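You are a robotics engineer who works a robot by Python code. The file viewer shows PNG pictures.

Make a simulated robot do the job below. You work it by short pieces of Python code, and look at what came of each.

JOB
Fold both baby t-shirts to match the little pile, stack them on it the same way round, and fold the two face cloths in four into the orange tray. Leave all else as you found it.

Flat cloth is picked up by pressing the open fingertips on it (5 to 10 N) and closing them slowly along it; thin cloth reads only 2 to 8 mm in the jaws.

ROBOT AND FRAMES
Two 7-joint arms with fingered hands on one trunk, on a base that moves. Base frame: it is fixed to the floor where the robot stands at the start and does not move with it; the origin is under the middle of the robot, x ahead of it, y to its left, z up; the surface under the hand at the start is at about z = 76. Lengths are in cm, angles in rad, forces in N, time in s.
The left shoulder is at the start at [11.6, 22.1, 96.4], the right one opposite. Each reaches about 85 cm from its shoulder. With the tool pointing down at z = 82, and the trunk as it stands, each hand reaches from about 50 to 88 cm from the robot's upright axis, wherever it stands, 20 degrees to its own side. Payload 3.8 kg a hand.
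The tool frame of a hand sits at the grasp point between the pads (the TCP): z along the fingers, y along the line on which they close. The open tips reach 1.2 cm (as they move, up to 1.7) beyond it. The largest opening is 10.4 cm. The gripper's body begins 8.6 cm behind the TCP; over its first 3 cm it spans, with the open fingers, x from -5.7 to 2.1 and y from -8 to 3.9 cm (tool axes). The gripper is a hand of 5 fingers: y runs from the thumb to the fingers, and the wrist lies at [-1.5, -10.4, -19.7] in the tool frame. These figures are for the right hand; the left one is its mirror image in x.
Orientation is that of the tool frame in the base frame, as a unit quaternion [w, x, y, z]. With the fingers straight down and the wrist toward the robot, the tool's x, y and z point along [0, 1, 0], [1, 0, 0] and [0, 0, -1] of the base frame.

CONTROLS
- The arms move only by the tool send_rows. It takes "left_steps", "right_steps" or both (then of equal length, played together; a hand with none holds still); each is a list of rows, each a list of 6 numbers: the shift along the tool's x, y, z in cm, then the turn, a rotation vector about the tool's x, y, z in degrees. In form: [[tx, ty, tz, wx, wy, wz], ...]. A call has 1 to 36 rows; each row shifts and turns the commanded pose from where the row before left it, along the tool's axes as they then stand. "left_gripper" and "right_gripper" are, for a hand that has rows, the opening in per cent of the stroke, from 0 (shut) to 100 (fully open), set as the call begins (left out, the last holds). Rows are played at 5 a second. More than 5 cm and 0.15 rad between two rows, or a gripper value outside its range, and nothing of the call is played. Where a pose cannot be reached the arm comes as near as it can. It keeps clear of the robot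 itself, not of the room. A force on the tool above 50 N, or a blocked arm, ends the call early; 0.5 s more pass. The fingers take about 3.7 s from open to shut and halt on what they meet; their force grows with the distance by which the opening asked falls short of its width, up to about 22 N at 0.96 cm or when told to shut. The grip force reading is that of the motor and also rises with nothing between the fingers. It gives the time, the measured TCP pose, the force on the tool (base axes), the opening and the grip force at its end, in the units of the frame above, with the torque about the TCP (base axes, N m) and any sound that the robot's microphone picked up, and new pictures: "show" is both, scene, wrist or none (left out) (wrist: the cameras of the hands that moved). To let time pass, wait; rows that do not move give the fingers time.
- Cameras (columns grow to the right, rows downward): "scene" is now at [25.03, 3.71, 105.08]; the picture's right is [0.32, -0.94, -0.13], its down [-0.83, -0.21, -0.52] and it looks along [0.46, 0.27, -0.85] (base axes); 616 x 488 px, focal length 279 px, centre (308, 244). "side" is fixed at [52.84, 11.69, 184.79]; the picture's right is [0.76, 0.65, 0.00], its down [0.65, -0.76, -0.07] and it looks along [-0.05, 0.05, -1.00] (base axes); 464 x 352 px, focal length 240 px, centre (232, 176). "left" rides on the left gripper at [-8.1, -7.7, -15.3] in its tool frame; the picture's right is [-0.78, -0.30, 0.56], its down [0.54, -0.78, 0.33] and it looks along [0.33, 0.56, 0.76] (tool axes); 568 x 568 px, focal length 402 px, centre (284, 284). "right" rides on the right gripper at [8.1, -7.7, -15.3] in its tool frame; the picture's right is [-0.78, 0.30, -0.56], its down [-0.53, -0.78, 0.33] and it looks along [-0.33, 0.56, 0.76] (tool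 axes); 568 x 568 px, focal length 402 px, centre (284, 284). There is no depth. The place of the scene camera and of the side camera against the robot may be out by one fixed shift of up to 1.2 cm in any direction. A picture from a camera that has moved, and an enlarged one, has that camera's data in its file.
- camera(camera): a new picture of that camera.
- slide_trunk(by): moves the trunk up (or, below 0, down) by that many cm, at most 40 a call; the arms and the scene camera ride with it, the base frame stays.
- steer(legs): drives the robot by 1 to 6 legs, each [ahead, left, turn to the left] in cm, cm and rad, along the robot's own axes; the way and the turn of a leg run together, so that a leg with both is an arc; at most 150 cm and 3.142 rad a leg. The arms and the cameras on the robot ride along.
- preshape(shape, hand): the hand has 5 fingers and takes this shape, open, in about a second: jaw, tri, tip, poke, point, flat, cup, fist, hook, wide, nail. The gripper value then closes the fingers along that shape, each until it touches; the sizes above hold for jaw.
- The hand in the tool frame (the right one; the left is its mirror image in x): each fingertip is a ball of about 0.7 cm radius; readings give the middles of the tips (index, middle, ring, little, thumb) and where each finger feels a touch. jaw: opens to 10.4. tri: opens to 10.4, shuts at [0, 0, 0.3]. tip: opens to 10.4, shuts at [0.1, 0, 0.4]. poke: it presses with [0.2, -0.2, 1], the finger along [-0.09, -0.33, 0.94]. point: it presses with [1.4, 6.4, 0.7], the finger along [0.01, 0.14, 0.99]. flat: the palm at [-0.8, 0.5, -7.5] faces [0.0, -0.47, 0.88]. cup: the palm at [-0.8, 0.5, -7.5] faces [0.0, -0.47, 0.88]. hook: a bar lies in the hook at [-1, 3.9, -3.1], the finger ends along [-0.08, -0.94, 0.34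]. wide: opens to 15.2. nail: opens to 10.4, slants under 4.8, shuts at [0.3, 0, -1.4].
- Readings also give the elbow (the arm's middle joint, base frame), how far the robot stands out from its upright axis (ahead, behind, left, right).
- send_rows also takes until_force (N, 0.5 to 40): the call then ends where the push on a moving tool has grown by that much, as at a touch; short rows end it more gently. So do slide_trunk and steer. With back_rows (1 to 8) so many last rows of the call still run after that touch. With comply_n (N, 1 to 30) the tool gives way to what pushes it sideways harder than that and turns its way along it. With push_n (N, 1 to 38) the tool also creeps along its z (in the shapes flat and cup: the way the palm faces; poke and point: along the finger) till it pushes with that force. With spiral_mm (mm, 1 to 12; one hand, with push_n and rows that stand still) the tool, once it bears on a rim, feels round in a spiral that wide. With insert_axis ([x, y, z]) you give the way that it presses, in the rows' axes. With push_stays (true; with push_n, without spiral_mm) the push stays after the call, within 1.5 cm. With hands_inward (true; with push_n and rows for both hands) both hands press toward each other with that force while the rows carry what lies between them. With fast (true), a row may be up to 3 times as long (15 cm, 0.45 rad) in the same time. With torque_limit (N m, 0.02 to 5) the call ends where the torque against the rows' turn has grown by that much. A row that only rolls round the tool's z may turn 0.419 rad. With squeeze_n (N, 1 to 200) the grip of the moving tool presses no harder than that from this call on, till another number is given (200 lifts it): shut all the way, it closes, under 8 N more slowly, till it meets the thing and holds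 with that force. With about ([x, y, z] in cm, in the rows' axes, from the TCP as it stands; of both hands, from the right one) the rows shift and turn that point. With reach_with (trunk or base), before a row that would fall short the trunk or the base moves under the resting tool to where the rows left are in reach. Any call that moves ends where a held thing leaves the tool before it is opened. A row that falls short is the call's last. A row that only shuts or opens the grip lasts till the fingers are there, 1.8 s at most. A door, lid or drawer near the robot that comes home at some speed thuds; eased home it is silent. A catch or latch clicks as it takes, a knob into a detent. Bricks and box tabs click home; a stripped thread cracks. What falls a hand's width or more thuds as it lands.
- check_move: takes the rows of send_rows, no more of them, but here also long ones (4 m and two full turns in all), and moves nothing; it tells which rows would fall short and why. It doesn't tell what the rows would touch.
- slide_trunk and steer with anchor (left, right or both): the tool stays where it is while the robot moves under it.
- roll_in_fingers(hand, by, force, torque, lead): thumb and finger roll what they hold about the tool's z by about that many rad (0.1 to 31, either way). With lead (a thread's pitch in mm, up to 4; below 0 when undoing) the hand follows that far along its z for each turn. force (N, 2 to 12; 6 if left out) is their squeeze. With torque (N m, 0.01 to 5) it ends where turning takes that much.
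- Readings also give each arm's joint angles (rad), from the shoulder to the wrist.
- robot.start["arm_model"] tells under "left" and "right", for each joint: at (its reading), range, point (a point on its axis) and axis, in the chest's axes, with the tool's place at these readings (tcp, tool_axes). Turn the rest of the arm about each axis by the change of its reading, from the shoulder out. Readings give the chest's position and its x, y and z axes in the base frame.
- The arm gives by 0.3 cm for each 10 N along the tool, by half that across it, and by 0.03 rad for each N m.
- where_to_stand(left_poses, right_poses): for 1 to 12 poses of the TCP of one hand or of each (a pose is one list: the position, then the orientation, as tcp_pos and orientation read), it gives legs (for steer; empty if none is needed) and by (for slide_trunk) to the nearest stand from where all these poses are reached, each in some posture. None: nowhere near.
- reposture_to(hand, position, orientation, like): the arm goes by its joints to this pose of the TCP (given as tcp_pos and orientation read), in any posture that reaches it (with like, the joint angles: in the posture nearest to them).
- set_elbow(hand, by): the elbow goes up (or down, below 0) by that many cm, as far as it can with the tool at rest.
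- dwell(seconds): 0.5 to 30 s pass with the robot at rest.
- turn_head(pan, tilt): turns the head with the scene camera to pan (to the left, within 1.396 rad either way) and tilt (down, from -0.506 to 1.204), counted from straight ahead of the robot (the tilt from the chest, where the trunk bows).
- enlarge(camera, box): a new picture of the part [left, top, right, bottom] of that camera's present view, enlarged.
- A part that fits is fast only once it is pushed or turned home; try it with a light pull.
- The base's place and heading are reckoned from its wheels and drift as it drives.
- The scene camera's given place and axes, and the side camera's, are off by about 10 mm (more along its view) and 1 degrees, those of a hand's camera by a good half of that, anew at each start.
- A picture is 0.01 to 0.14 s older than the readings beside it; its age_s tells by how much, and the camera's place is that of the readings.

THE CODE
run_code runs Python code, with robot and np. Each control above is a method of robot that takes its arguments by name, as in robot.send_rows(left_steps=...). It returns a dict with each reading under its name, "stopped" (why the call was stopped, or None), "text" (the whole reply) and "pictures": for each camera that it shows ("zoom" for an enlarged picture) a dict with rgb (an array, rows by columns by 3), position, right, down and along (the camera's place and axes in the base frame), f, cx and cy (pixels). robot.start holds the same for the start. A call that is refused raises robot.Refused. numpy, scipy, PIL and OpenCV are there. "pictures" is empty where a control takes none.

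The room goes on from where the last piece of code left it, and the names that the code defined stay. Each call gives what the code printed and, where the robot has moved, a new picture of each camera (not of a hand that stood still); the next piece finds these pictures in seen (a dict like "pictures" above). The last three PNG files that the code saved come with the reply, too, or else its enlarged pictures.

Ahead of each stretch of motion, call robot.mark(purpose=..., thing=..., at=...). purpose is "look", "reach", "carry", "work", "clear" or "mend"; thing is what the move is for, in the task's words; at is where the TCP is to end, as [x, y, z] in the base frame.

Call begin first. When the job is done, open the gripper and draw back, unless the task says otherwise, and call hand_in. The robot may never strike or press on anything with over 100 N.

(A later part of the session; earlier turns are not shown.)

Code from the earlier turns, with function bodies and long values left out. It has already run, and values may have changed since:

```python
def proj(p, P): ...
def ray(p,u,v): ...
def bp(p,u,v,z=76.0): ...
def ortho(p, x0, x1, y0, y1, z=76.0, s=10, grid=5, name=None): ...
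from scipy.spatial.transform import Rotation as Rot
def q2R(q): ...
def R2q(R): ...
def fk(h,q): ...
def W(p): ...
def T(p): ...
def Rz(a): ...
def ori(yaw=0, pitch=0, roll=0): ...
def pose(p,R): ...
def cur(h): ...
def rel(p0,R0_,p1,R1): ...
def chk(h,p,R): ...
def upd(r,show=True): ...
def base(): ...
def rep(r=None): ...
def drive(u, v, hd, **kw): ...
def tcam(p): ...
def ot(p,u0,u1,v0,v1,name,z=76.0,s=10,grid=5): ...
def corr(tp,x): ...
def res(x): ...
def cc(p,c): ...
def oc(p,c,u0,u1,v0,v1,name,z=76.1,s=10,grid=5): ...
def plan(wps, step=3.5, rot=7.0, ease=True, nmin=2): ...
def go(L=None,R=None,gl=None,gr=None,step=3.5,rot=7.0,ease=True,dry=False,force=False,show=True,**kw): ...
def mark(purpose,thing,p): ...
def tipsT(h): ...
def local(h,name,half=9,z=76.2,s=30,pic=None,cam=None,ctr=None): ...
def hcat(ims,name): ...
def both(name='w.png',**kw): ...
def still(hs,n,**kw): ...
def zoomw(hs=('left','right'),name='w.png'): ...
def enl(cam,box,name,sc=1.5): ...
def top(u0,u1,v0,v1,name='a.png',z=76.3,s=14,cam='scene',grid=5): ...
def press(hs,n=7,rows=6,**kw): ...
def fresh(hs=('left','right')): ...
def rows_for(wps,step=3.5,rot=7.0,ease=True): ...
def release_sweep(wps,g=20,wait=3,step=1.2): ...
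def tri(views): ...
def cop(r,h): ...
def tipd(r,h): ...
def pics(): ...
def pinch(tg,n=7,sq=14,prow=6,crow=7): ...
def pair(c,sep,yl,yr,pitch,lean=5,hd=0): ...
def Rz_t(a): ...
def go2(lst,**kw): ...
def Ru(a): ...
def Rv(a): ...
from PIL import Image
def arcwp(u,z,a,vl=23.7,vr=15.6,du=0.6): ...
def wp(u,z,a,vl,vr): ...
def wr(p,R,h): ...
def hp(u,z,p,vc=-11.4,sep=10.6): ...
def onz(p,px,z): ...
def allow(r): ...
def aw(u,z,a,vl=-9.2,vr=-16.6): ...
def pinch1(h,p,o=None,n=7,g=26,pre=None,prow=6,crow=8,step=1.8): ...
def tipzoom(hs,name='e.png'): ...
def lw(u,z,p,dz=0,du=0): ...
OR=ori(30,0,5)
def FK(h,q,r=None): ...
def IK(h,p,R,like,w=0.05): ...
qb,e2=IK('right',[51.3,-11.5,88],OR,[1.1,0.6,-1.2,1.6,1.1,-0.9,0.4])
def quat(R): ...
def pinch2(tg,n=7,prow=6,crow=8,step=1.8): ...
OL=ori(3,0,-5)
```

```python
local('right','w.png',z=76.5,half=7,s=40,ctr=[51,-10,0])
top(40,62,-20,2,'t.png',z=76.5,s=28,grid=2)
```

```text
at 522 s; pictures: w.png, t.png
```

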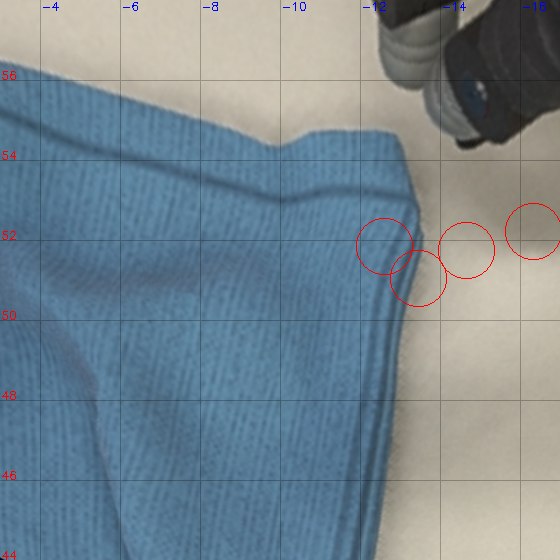

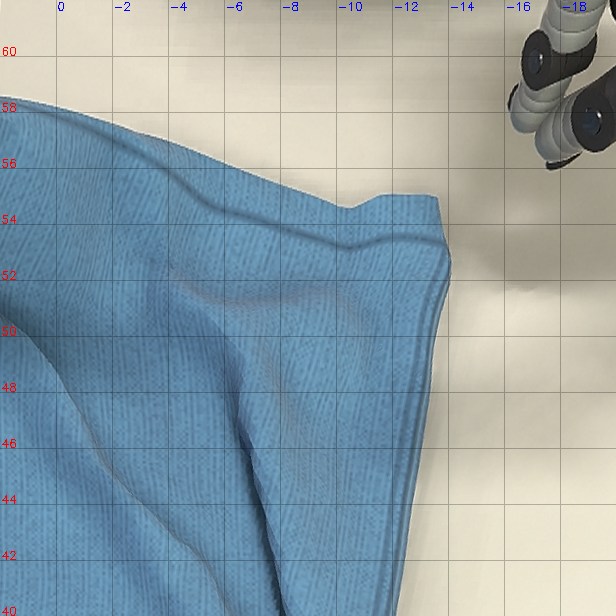

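```python
OR=ori(22,0,5)
r=pinch1('right',[51.0,-10.6,77.8],OR,pre=[([51.0,-10.8,81.5],OR)],g=29,step=1.2)
tipzoom(['right'])
```

```text
right pressed [ 51.  -10.6  77.2] [0.1, -0.3, 7.4] 3.13 ['right : [2.793, -2.967]']
right shut d [1.52 6.15] gap 0.0 gf 21.8 [ 51.  -10.5  77.2] 531.3
at 531 s; pictures: scene, right, side, e.png
```

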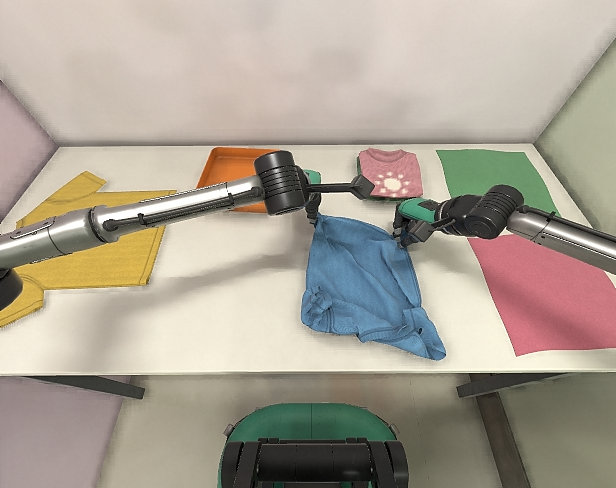

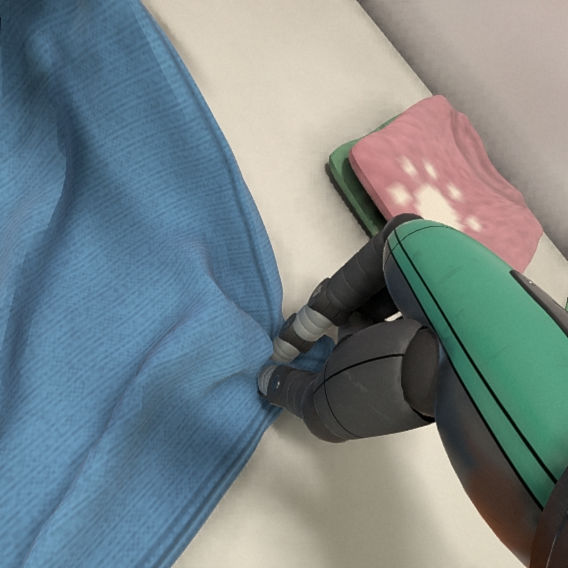

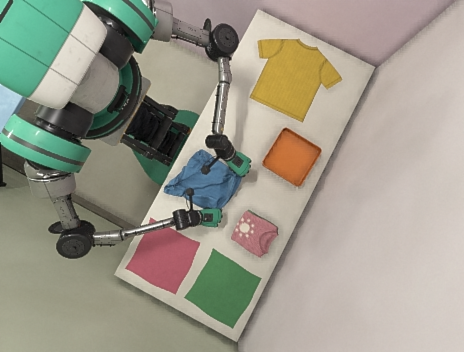

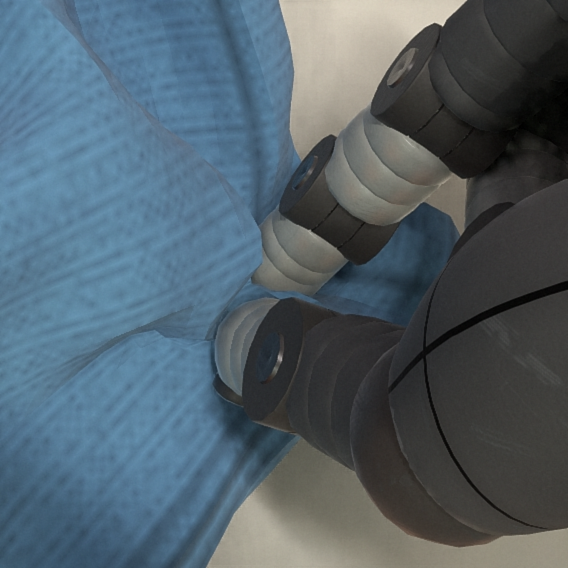

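```python
def hw(u,z,p,vc,sep=20.3,yl=-15,yr=22,lean=6): return ([u,vc+sep/2,z],ori(yl,p,-lean)),([u,vc-sep/2,z],ori(yr,p,lean))
w=[(([52,7.6,87],ori(-8,3,-6)),([51,-11.6,84],ori(22,2,5))),hw(49,96,6,-3.5),hw(47,106,10,-6.5),hw(46,113,14,-9.5)]
r=go2(w,step=2.2)
fresh(); Image.fromarray(np.hstack([seen['left']['rgb'],seen['right']['rgb']])).save('raw.png')
z1=robot.enlarge(camera='scene',box=[300,40,600,300])['pictures']['zoom']; Image.fromarray(z1['rgb']).save('e.png')
top(30,66,-34,14,'t.png',z=82,s=16,grid=2,cam='side')
```

```text
left tcp [ 46.1   0.7 113. ] F [-0.2 -0.7  0. ] gap 0.0 gf 21.8 elb [ 33.  38. 117.] q [ 1.53  0.39 -1.16  2.07  0.78 -1.61  1.25]
right tcp [ 45.9 -19.7 112.6] F [-0.2 -0.1 -0.7] gap 0.0 gf 22.8 elb [  5. -43. 122.] q [ 1.09  1.68 -0.71  2.21  1.7  -0.88  0.24]
t 535.5 base [1. 8. 0.] chest [  0.8   7.9 120. ]
at 537 s; pictures: scene, right, left, side, raw.png, e.png, t.png
```

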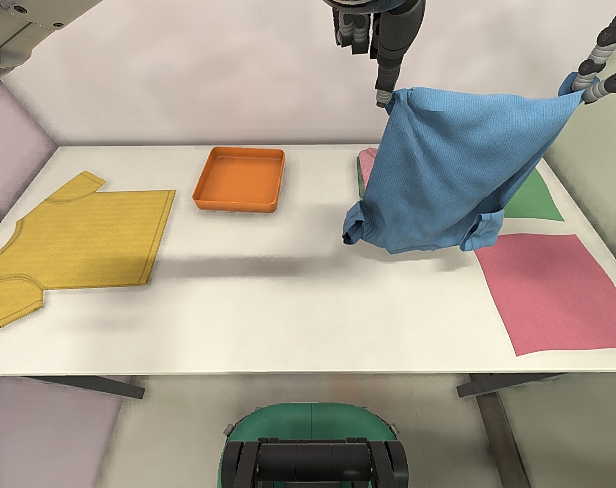

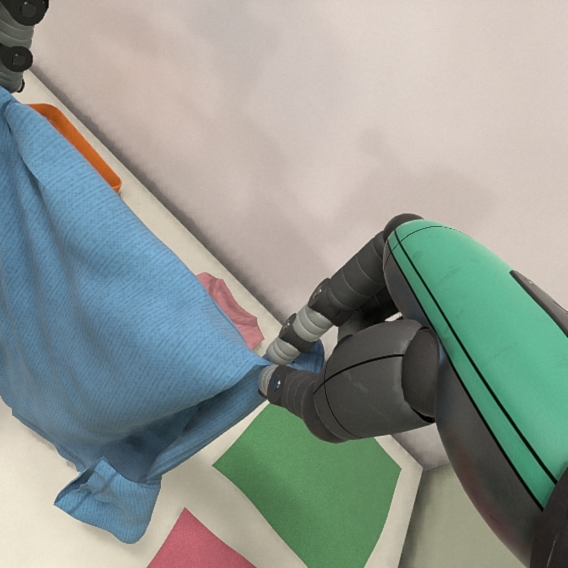

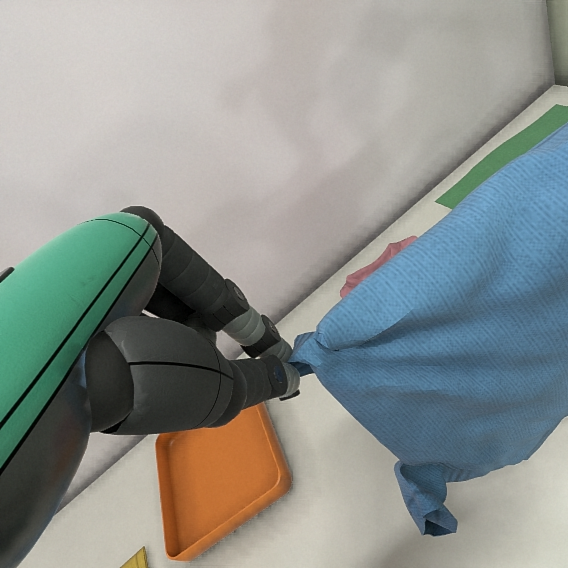

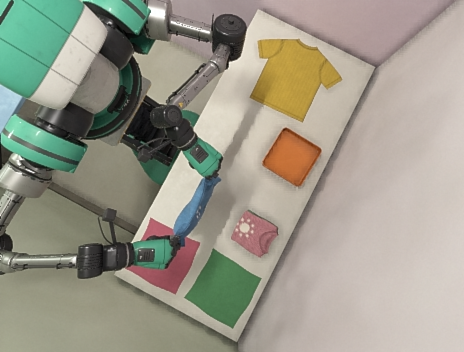

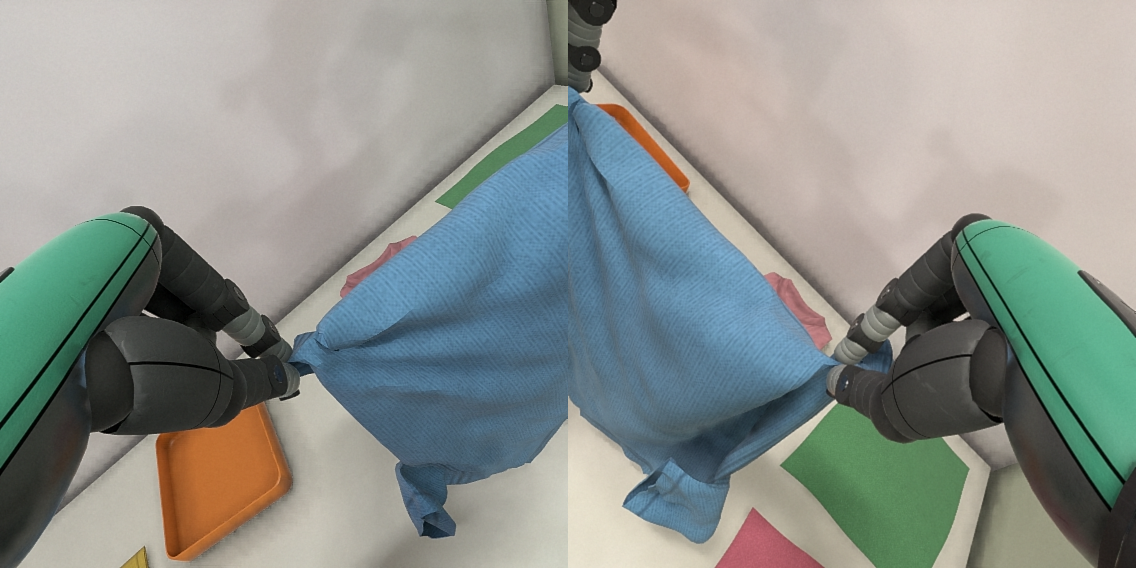

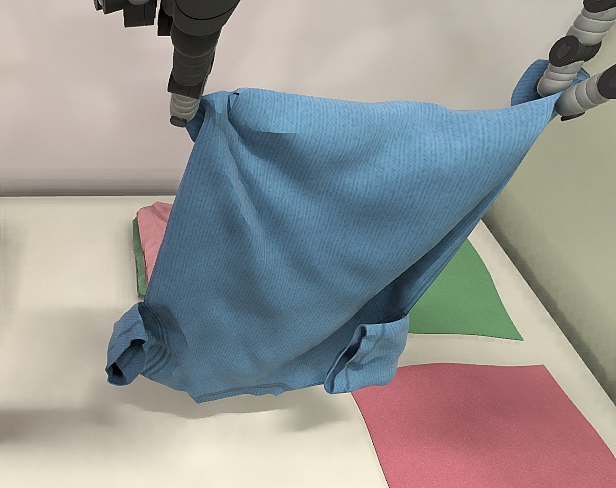

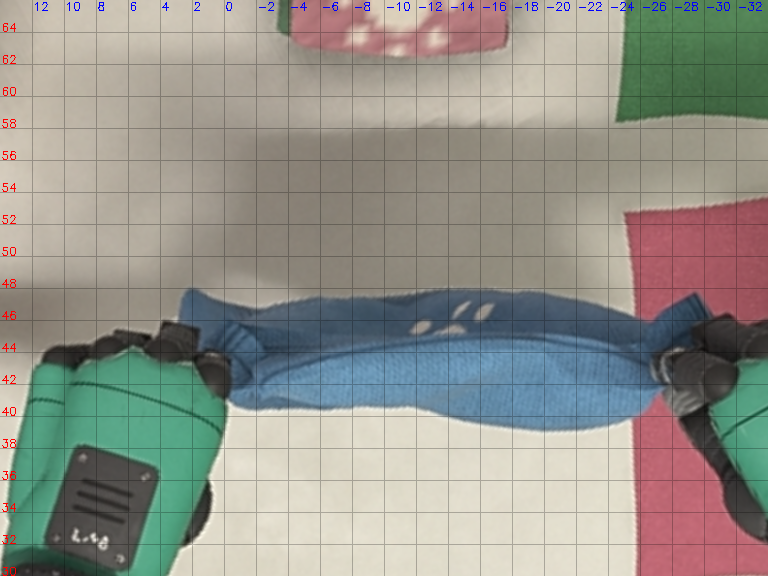

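```python
Lc=cc(seen['left'],'left'); Rc=cc(seen['right'],'right'); Sc=cc(z1,'scene')
print('neck L',tri([(Lc,(528,461)),(Rc,(12,412)),(Sc,(197,402))]).round(1))
print('neck R',tri([(Rc,(52,445)),(Sc,(281,394))]).round(1))
print('sleeve L',tri([(Lc,(452,533)),(Sc,(125,383))]).round(1))
print('sleeve R',tri([(Rc,(55,503)),(Sc,(327,392))]).round(1))
```

```text
neck L [44.6 -7.1 82. ]
neck R [ 43.  -12.9  87. ]
sleeve L [42.3  1.4 88.9]
sleeve R [ 41.  -16.2  88.9]
at 537 s; pictures: none, as the robot has not moved
```

```python
def onu(p,px,u):
    d=ray(p,*px); return (p['position']+d*(u-p['position'][0])/d[0]).round(1)
a,b=onu(Sc,(197,402),46),onu(Sc,(281,394),46); print(a,b)
off=(a[1]+b[1])/2-(-9.5); vc=float(np.clip(-11.8-off,-13.5,-10)); print(off,vc)
mark('carry','blue t-shirt',[75.5,-11.8,82])
r=go2([hw(46,111,14,vc),hw(48,107.5,14,vc),hw(53.5,102,15,vc),hw(60,96.5,17,vc)],step=1.8)
top(30,84,-36,14,'t.png',z=77,s=14,grid=2)
```

```text
[46.  -7.8 79.6] [ 46.  -16.3  81.1]
-2.5500000000000007 -10.0
left tcp [60.   0.2 96.6] F [-0.4 -0.4  0.3] gap 0.0 gf 22.5 elb [ 32.  37. 110.] q [ 1.31  0.35 -1.37  1.61  0.48 -1.06  1.14]
right tcp [ 60.1 -20.   96.6] F [-0.2  0.3 -0.6] gap 0.0 gf 22.0 elb [ 16. -40. 113.] q [ 0.97  1.19 -0.95  1.7   1.41 -0.62  0.02]
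t 540.4 base [1. 8. 0.] chest [  0.8   7.9 120. ]
at 541 s; pictures: scene, right, left, side, t.png
```

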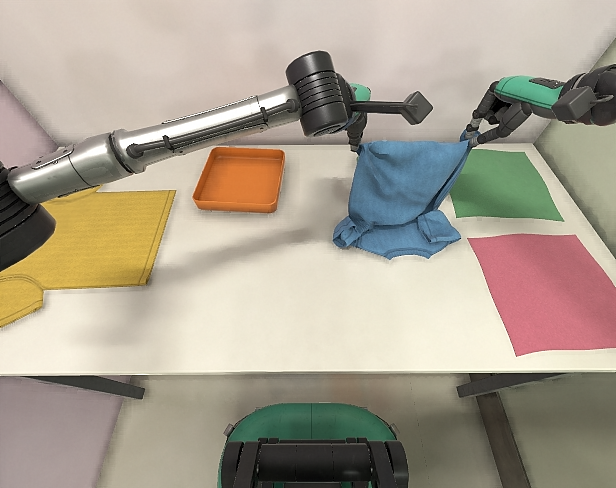

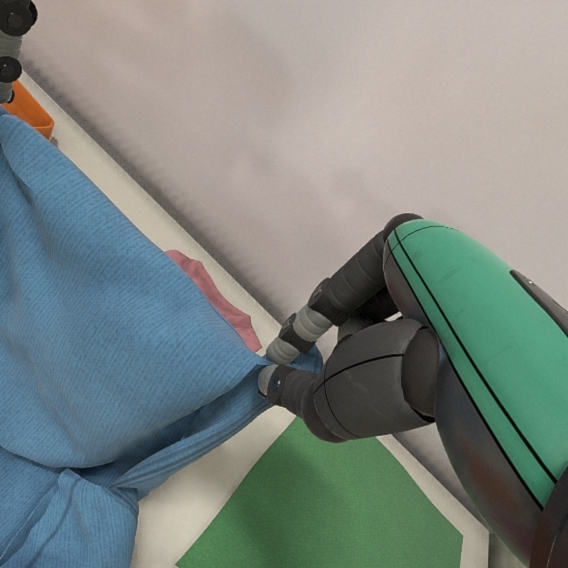

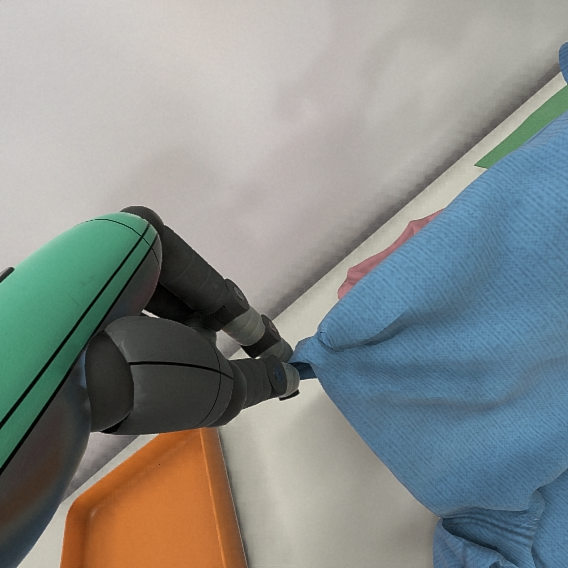

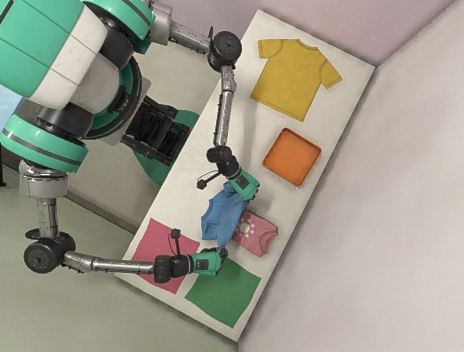

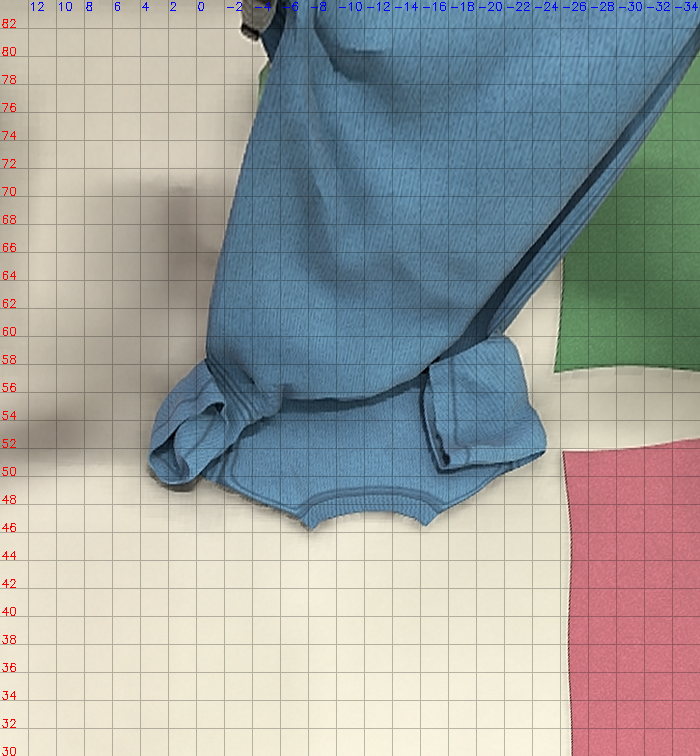

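```python
r=go2([hw(66.5,91.5,19,-10.2)],step=1.8)
r=drive(8.7,4.0,0,anchor='both'); print(r['stopped'])
r=go2([hw(72,87.8,20,-10.4,20),hw(75.3,85.2,20,-10.6,19)],step=1.5)
fresh(); Image.fromarray(np.hstack([seen['left']['rgb'],seen['right']['rgb']])).save('raw.png')
top(40,86,-34,12,'t.png',z=79,s=16,grid=2)
top(40,86,-34,12,'t2.png',z=80,s=16,grid=2,cam='side')
```

```text
left tcp [66.6 -0.1 91.5] F [-0.3 -0.5  0.2] gap 0.0 gf 21.5 elb [ 32.  34. 109.] q [ 1.27  0.22 -1.4   1.25  0.42 -0.8   1.09]
right tcp [ 66.5 -20.4  91.5] F [-0.3  0.3 -0.6] gap 0.0 gf 21.9 elb [ 21. -36. 109.] q [ 0.98  0.95 -0.95  1.35  1.49 -0.57 -0.24]
t 542.5 base [1. 8. 0.] chest [  0.8   7.9 120. ]
left tcp [66.5  0.1 91.5] F [-0.4 -0.2  0.4] gap 0.0 gf 21.4 elb [ 37.  37. 108.] q [ 1.19  0.48 -1.4   1.7   0.31 -0.96  1.22]
right tcp [ 66.5 -20.3  91.5] F [-0.2  0.6 -0.5] gap 0.0 gf 22.1 elb [ 23. -44. 111.] q [ 0.87  1.16 -1.    1.76  1.17 -0.48  0.22]
t 545.2 base [ 8.8  4.3 -0.1] chest [  8.3   3.9 120.1]
None
left tcp [75.3 -1.1 85.2] F [-0.5 -0.3  0.8] gap 0.0 gf 22.1 elb [ 38.  30. 107.] q [ 1.19  0.24 -1.43  1.14  0.33 -0.64  1.14]
right tcp [ 75.3 -20.1  85.2] F [-0.5  0.4 -0.7] gap 0.0 gf 22.1 elb [ 30. -37. 106.] q [ 0.95  0.8  -1.02  1.23  1.43 -0.44 -0.25]
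t 547.5 base [ 8.8  4.3 -0.1] chest [  8.4   3.9 120.1]
at 549 s; pictures: scene, right, left, side, raw.png, t.png, t2.png
```

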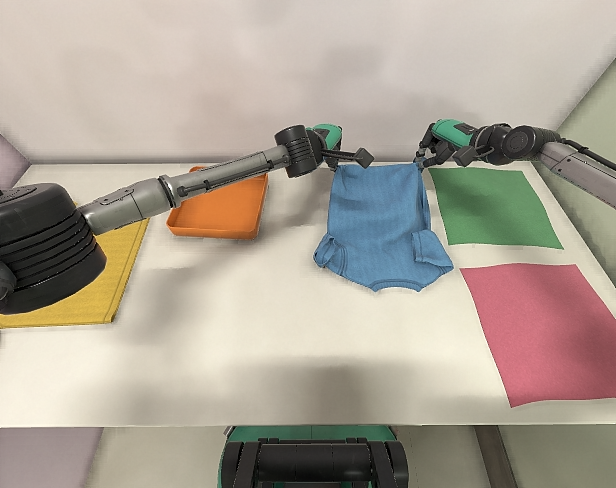

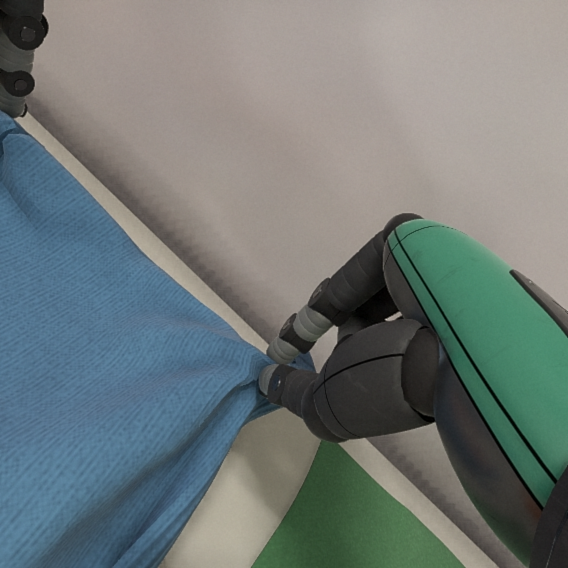

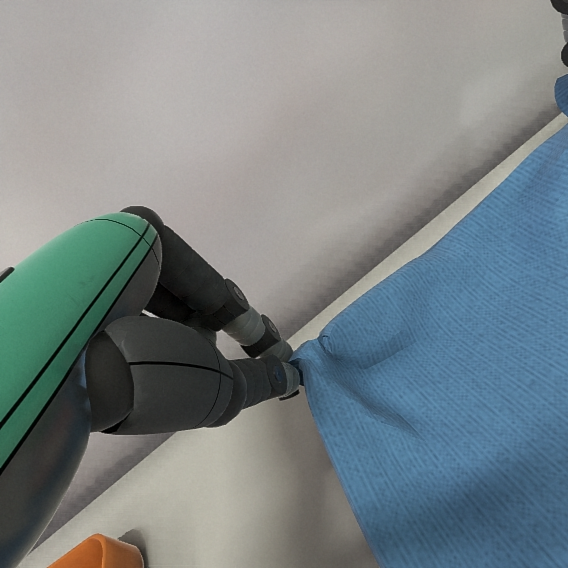

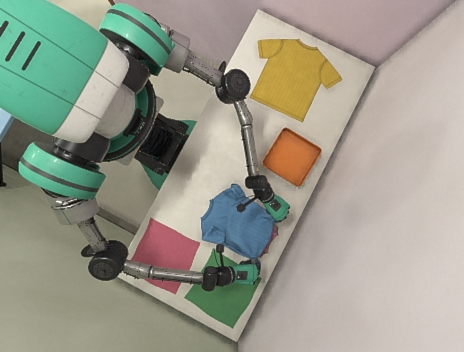

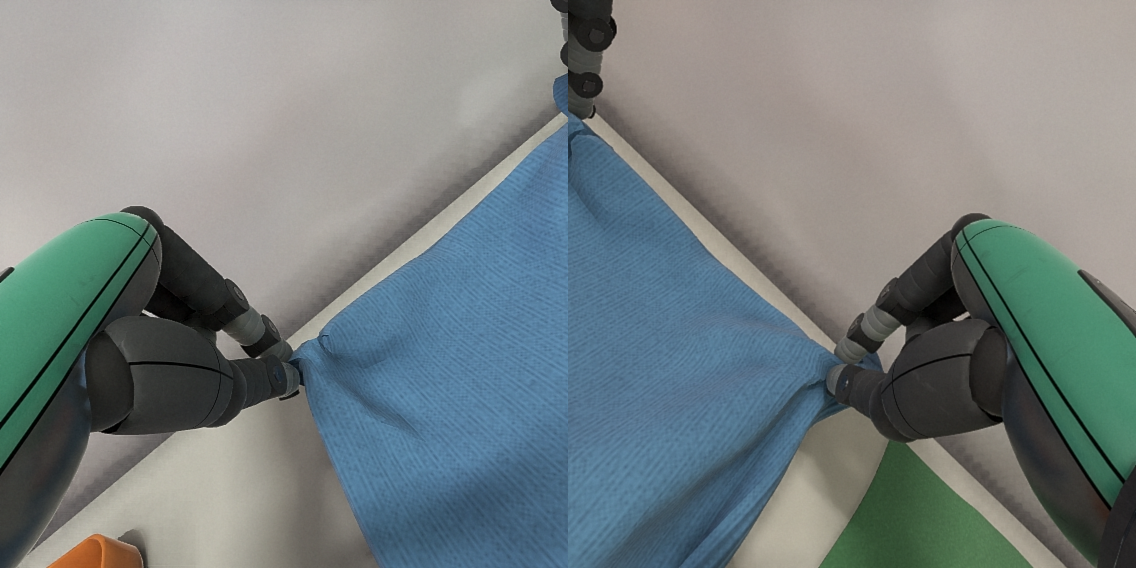

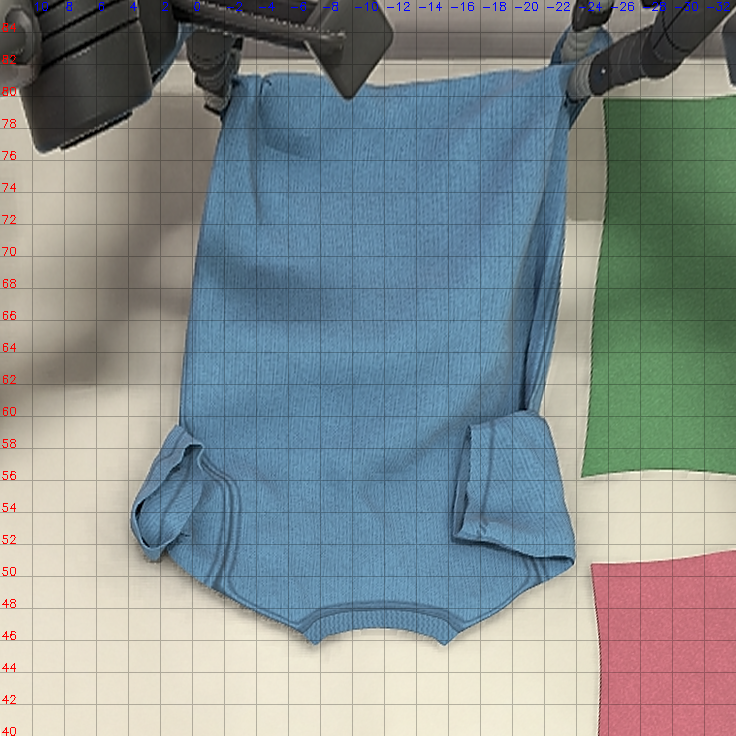

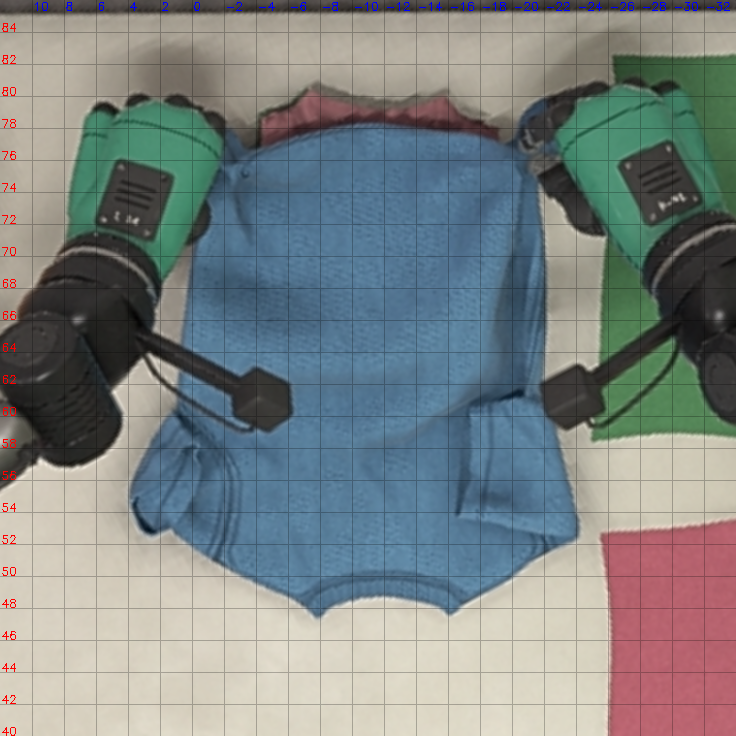

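```python
mark('work','blue t-shirt',[75.3,-12.3,82.3])
r=go(L=[([75.3,-1.4,83.3],ori(-22,20,-12)),([75.3,-1.5,82.4],ori(-28,20,-16)),([75.3,-1.5,82.4],ori(-30,20,-18))],
     R=[([75.3,-18.8,84.6],ori(24,19,4)),([75.3,-15.5,85.2],ori(26,18,0)),([75.3,-12.3,82.6],ori(28,17,-5))],step=1.0)
fresh(); Image.fromarray(np.hstack([seen['left']['rgb'],seen['right']['rgb']])).save('raw.png')
z1=robot.enlarge(camera='scene',box=[300,130,480,300])['pictures']['zoom']; Image.fromarray(z1['rgb']).save('e.png')
```

```text
left tcp [75.3 -1.6 82.5] F [-0.1 -0.3  0.5] gap 0.0 gf 21.9 elb [ 41.  26. 115.] q [ 1.58  0.04 -2.46  0.81  1.19  0.24  1.24]
right tcp [ 75.3 -12.4  82.6] F [-0.3 -0.1  0.2] gap 0.0 gf 21.8 elb [ 32. -34. 105.] q [ 0.97  0.65 -1.12  1.27  0.84 -0.48  0.18]
t 552.1 base [ 8.8  4.3 -0.1] chest [  8.4   3.9 120.1]
at 553 s; pictures: scene, right, left, side, raw.png, e.png
```

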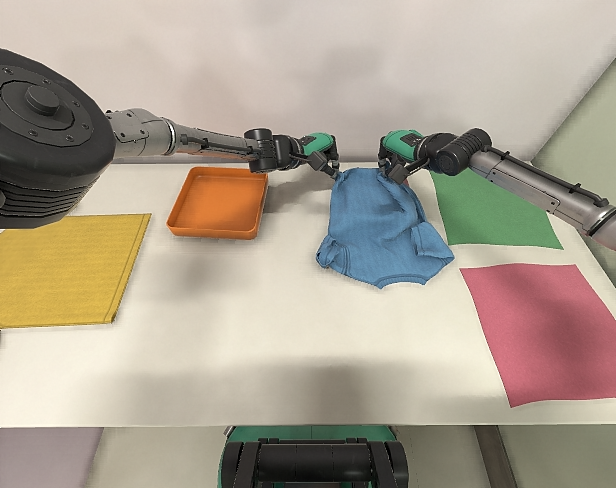

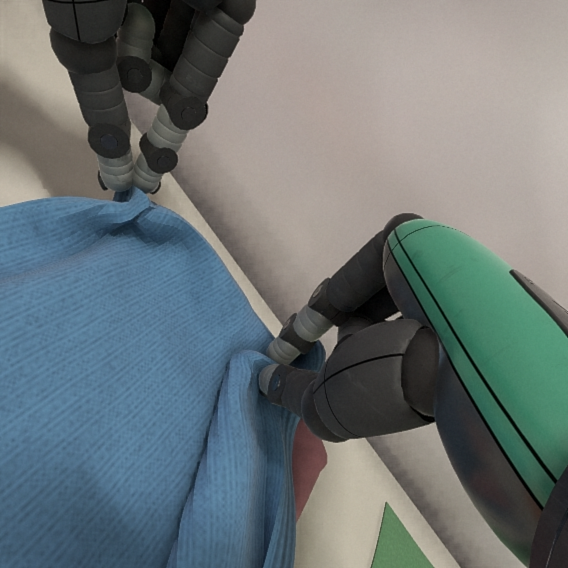

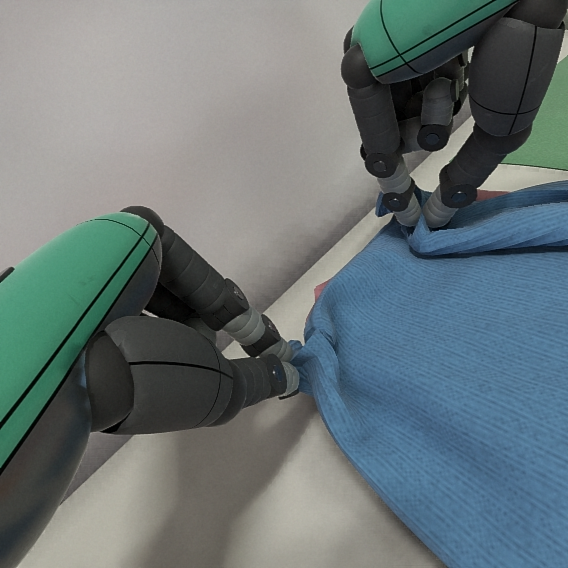

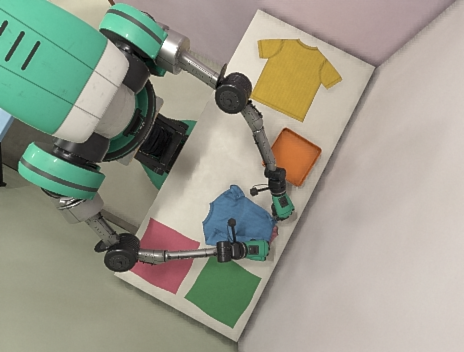

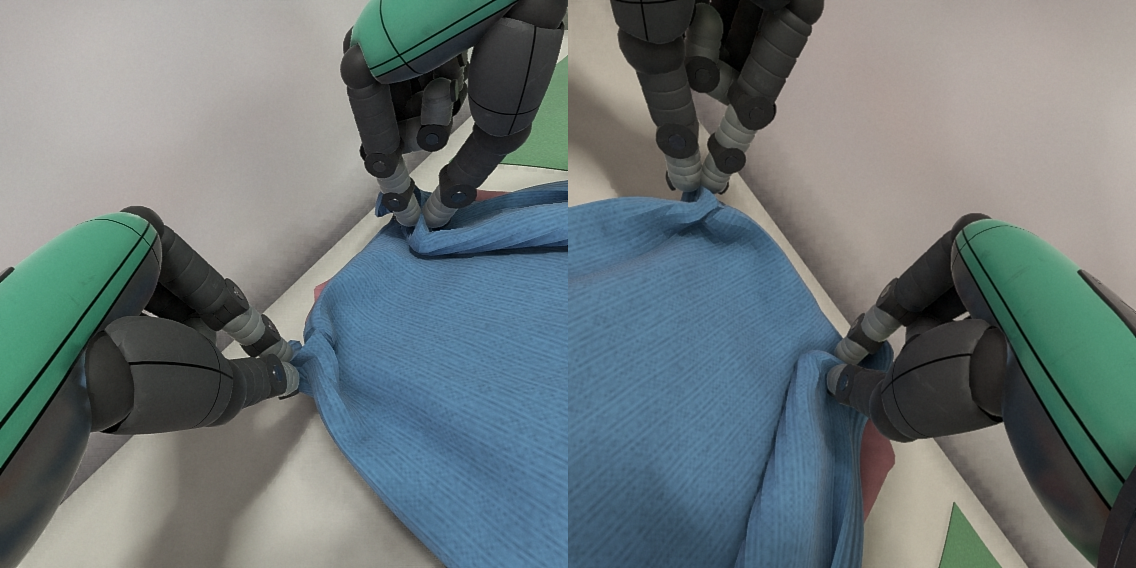

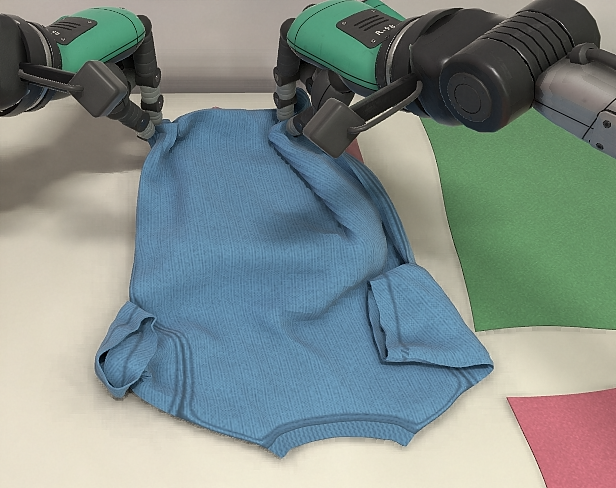

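```python
r=release_sweep({'right':[([75.3,-11.8,84],ori(28,17,-5)),([73,-16,89],ori(28,14,4)),([66,-21,90],ori(30,8,8))]},g=20,wait=4,step=1.6)
z1=robot.enlarge(camera='scene',box=[300,130,480,300])['pictures']['zoom']; Image.fromarray(z1['rgb']).save('e.png')
for o in [(-22,20,-5),(-15,22,10),(-10,22,25),(-10,25,35)]:
    print(o,round(np.linalg.norm(wr([75,-10,82.6],ori(*o),'left')-np.array([12.2,26,119.5])),1))
    go(L=[([75.2,-3,85],ori(-26,20,-10)),([75,-6.5,85.3],ori(o[0],o[1],o[2]*0.6)),([75,-10,82.6],ori(*o))],dry=True,step=1.2)
```

```text
left tcp [75.3 -1.5 82.5] F [ 0.1 -0.4  0.6] gap 0.0 gf 21.7 elb [ 41.  26. 115.] q [ 1.58  0.04 -2.46  0.81  1.19  0.24  1.23]
right tcp [ 66.  -20.9  89.9] F [ 0.1  0.1 -0.4] gap 1.98 gf 0.0 elb [ 26. -42. 110.] q [ 0.96  1.06 -1.    1.59  1.49 -0.75 -0.15]
t 557.1 base [8.8 4.3 0.1] chest [  8.3   3.9 120.1]
(-22, 20, -5) 59.9
CHECK 11 ok
(-15, 22, 10) 61.1
CHECK 11 ok
(-10, 22, 25) 64.9
CHECK 13 left hand would fall short: row 11, 12, 13 (row 11: joint 2 at its end (1 is at the shoulder); short by 0.8 cm and 0.035 rad; the last pose is in reach with the trunk moved by -15.0 cm; with reach_with the robot looks for a place from which the rows are in reach)
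left fingertips at the last pose, as now bent (base frame): [[76.0, 6.8, 82.4], [73.2, 4.8, 87.8], [72.4, 6.0, 89.0], [71.9, 6.9, 89.7], [74.9, 6.9, 82.1]]
(-10, 25, 35) 67.2
CHECK 14 left hand would fall short: row 11, 12, 13, 14 (row 11: joint 2 at its end (1 is at the shoulder); short by 0.7 cm and 0.052 rad; the last pose is in reach with the trunk moved by -20.0 cm; with reach_with the robot looks for a place from which the rows are in reach)
left fingertips at the last pose, as now bent (base frame): [[76.0, 6.9, 82.4], [73.1, 3.8, 87.3], [72.2, 4.8, 88.7], [71.6, 5.5, 89.5], [74.8, 6.9, 82.1]]
at 557 s; pictures: scene, right, side, e.png
```

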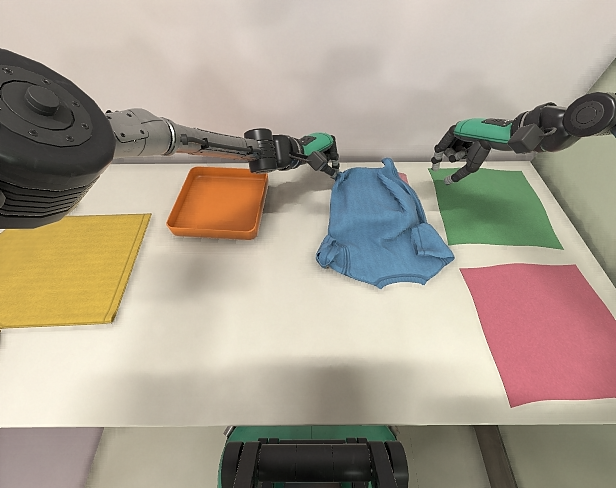

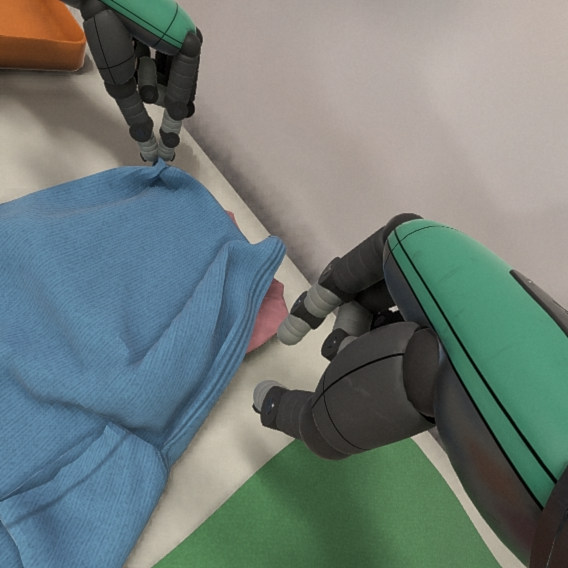

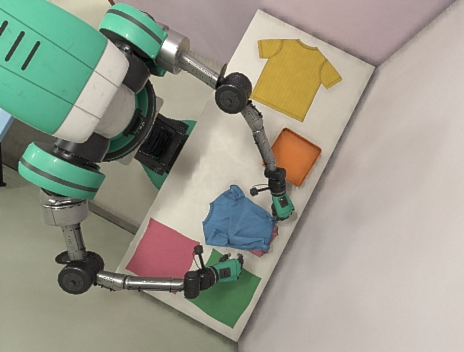

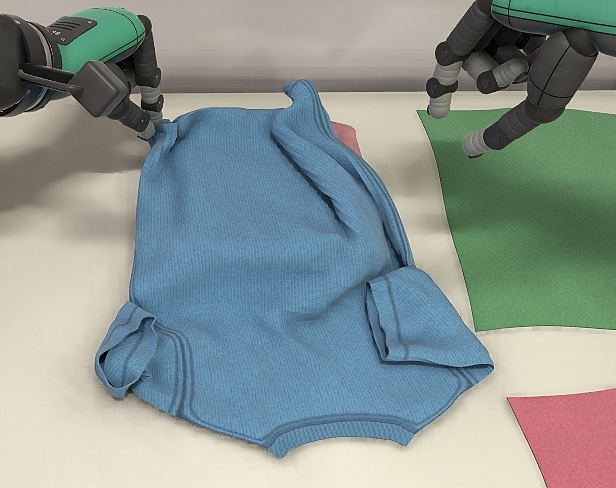

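```python
mark('work','blue t-shirt',[75,-9.8,82.6])
r=go(L=[([75.2,-3,85],ori(-26,20,-10)),([75,-6.5,85.3],ori(-18,21,2)),([75,-9.8,82.7],ori(-15,22,8))],step=1.1)
fresh(); Image.fromarray(np.hstack([seen['left']['rgb'],seen['right']['rgb']])).save('raw.png')
z1=robot.enlarge(camera='scene',box=[300,130,480,300])['pictures']['zoom']; Image.fromarray(z1['rgb']).save('e.png')
print(allow(r))
```

```text
left tcp [75.  -9.8 82.7] F [-0.3 -0.7  0.3] gap 0.0 gf 3.1 elb [ 37.  17. 107.] q [ 1.19 -0.22 -1.53  0.65  0.09 -0.76  1.26]
right tcp [ 66. -21.  90.] F [-0.   0.4 -0.3] gap 1.98 gf 0.0 elb [ 26. -43. 111.] q [ 0.99  1.07 -1.03  1.59  1.5  -0.74 -0.15]
t 560.0 base [ 8.8  4.3 -0.1] chest [  8.4   3.9 120.1]
['left : [0.524, -0.175]']
at 560 s; pictures: scene, left, side, raw.png, e.png
```

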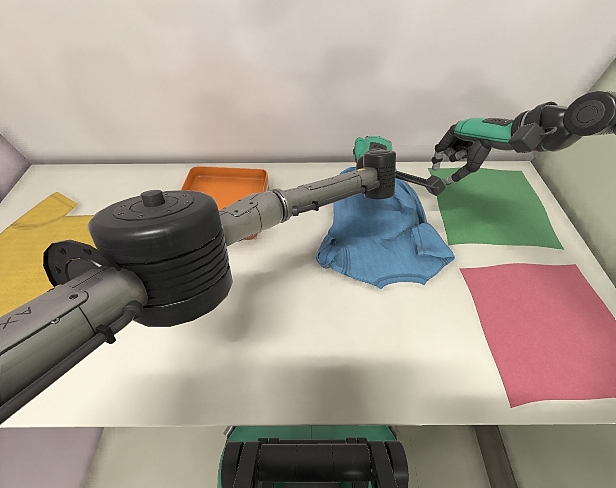

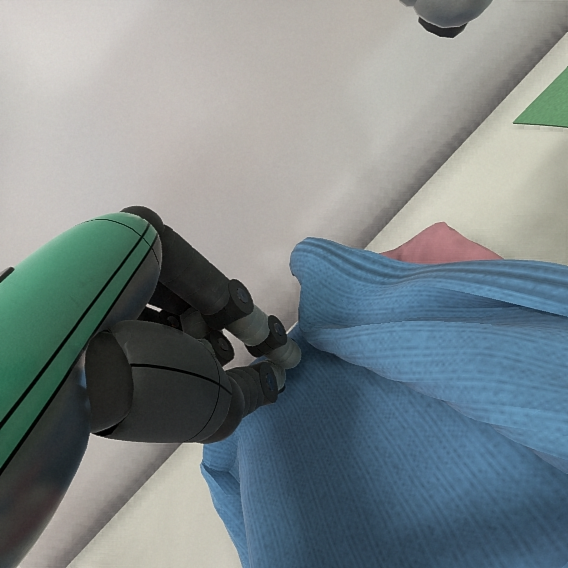

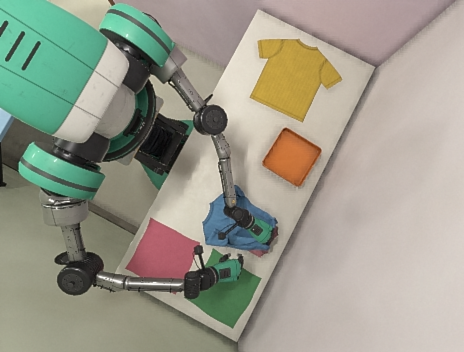

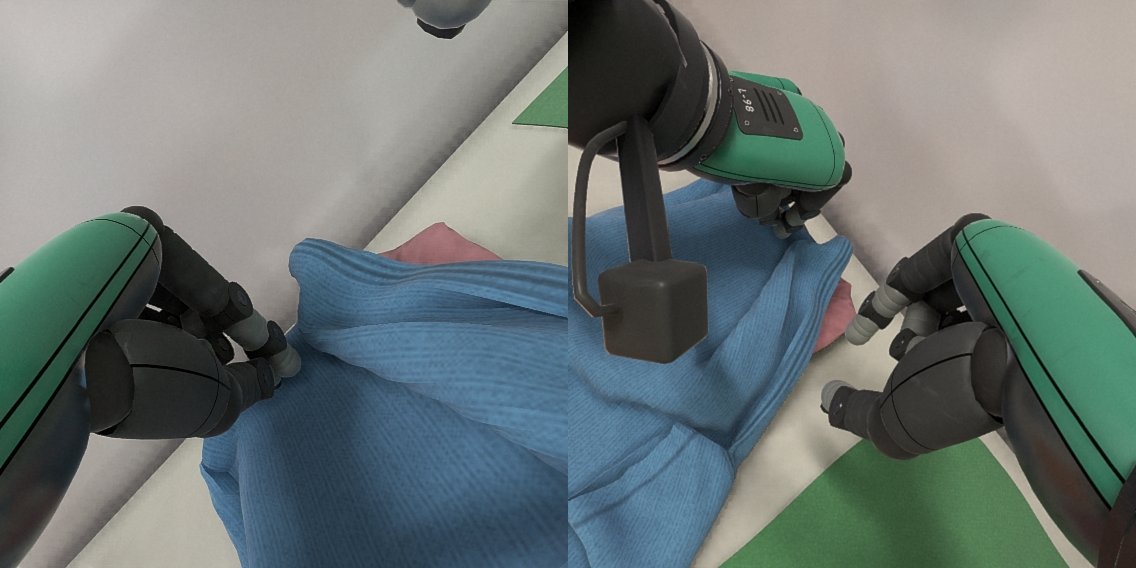

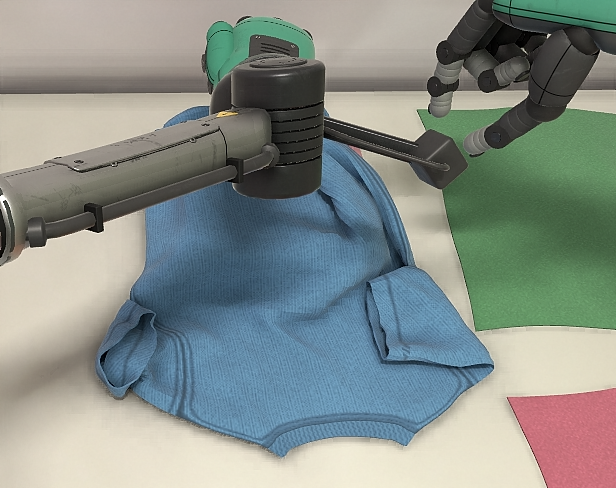

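```python
mark('mend','blue t-shirt',[70,3,88])
r=go(L=[([74,-8,86],ori(-17,18,2)),([70,4,89],ori(-25,10,-8))],gl=30,step=2.2)
fresh(); Image.fromarray(np.hstack([seen['left']['rgb'],seen['right']['rgb']])).save('raw.png')
z1=robot.enlarge(camera='scene',box=[300,140,470,300])['pictures']['zoom']; Image.fromarray(z1['rgb']).save('e.png')
top(42,86,-28,10,'t2.png',z=79,s=18,grid=2,cam='side')
```

```text
left tcp [70.   4.1 89. ] F [-0.1 -0.4  0.3] gap 3.26 gf 0.1 elb [ 37.  38. 110.] q [ 1.28  0.52 -1.43  1.44  0.87 -0.7   0.71]
right tcp [ 66.  -20.9  90. ] F [ 0.1  0.6 -0.4] gap 1.98 gf 0.0 elb [ 26. -43. 111.] q [ 0.99  1.07 -1.03  1.59  1.5  -0.74 -0.16]
t 562.8 base [ 8.8  4.3 -0.1] chest [  8.4   4.  120.1]
at 563 s; pictures: scene, left, side, raw.png, e.png, t2.png
```

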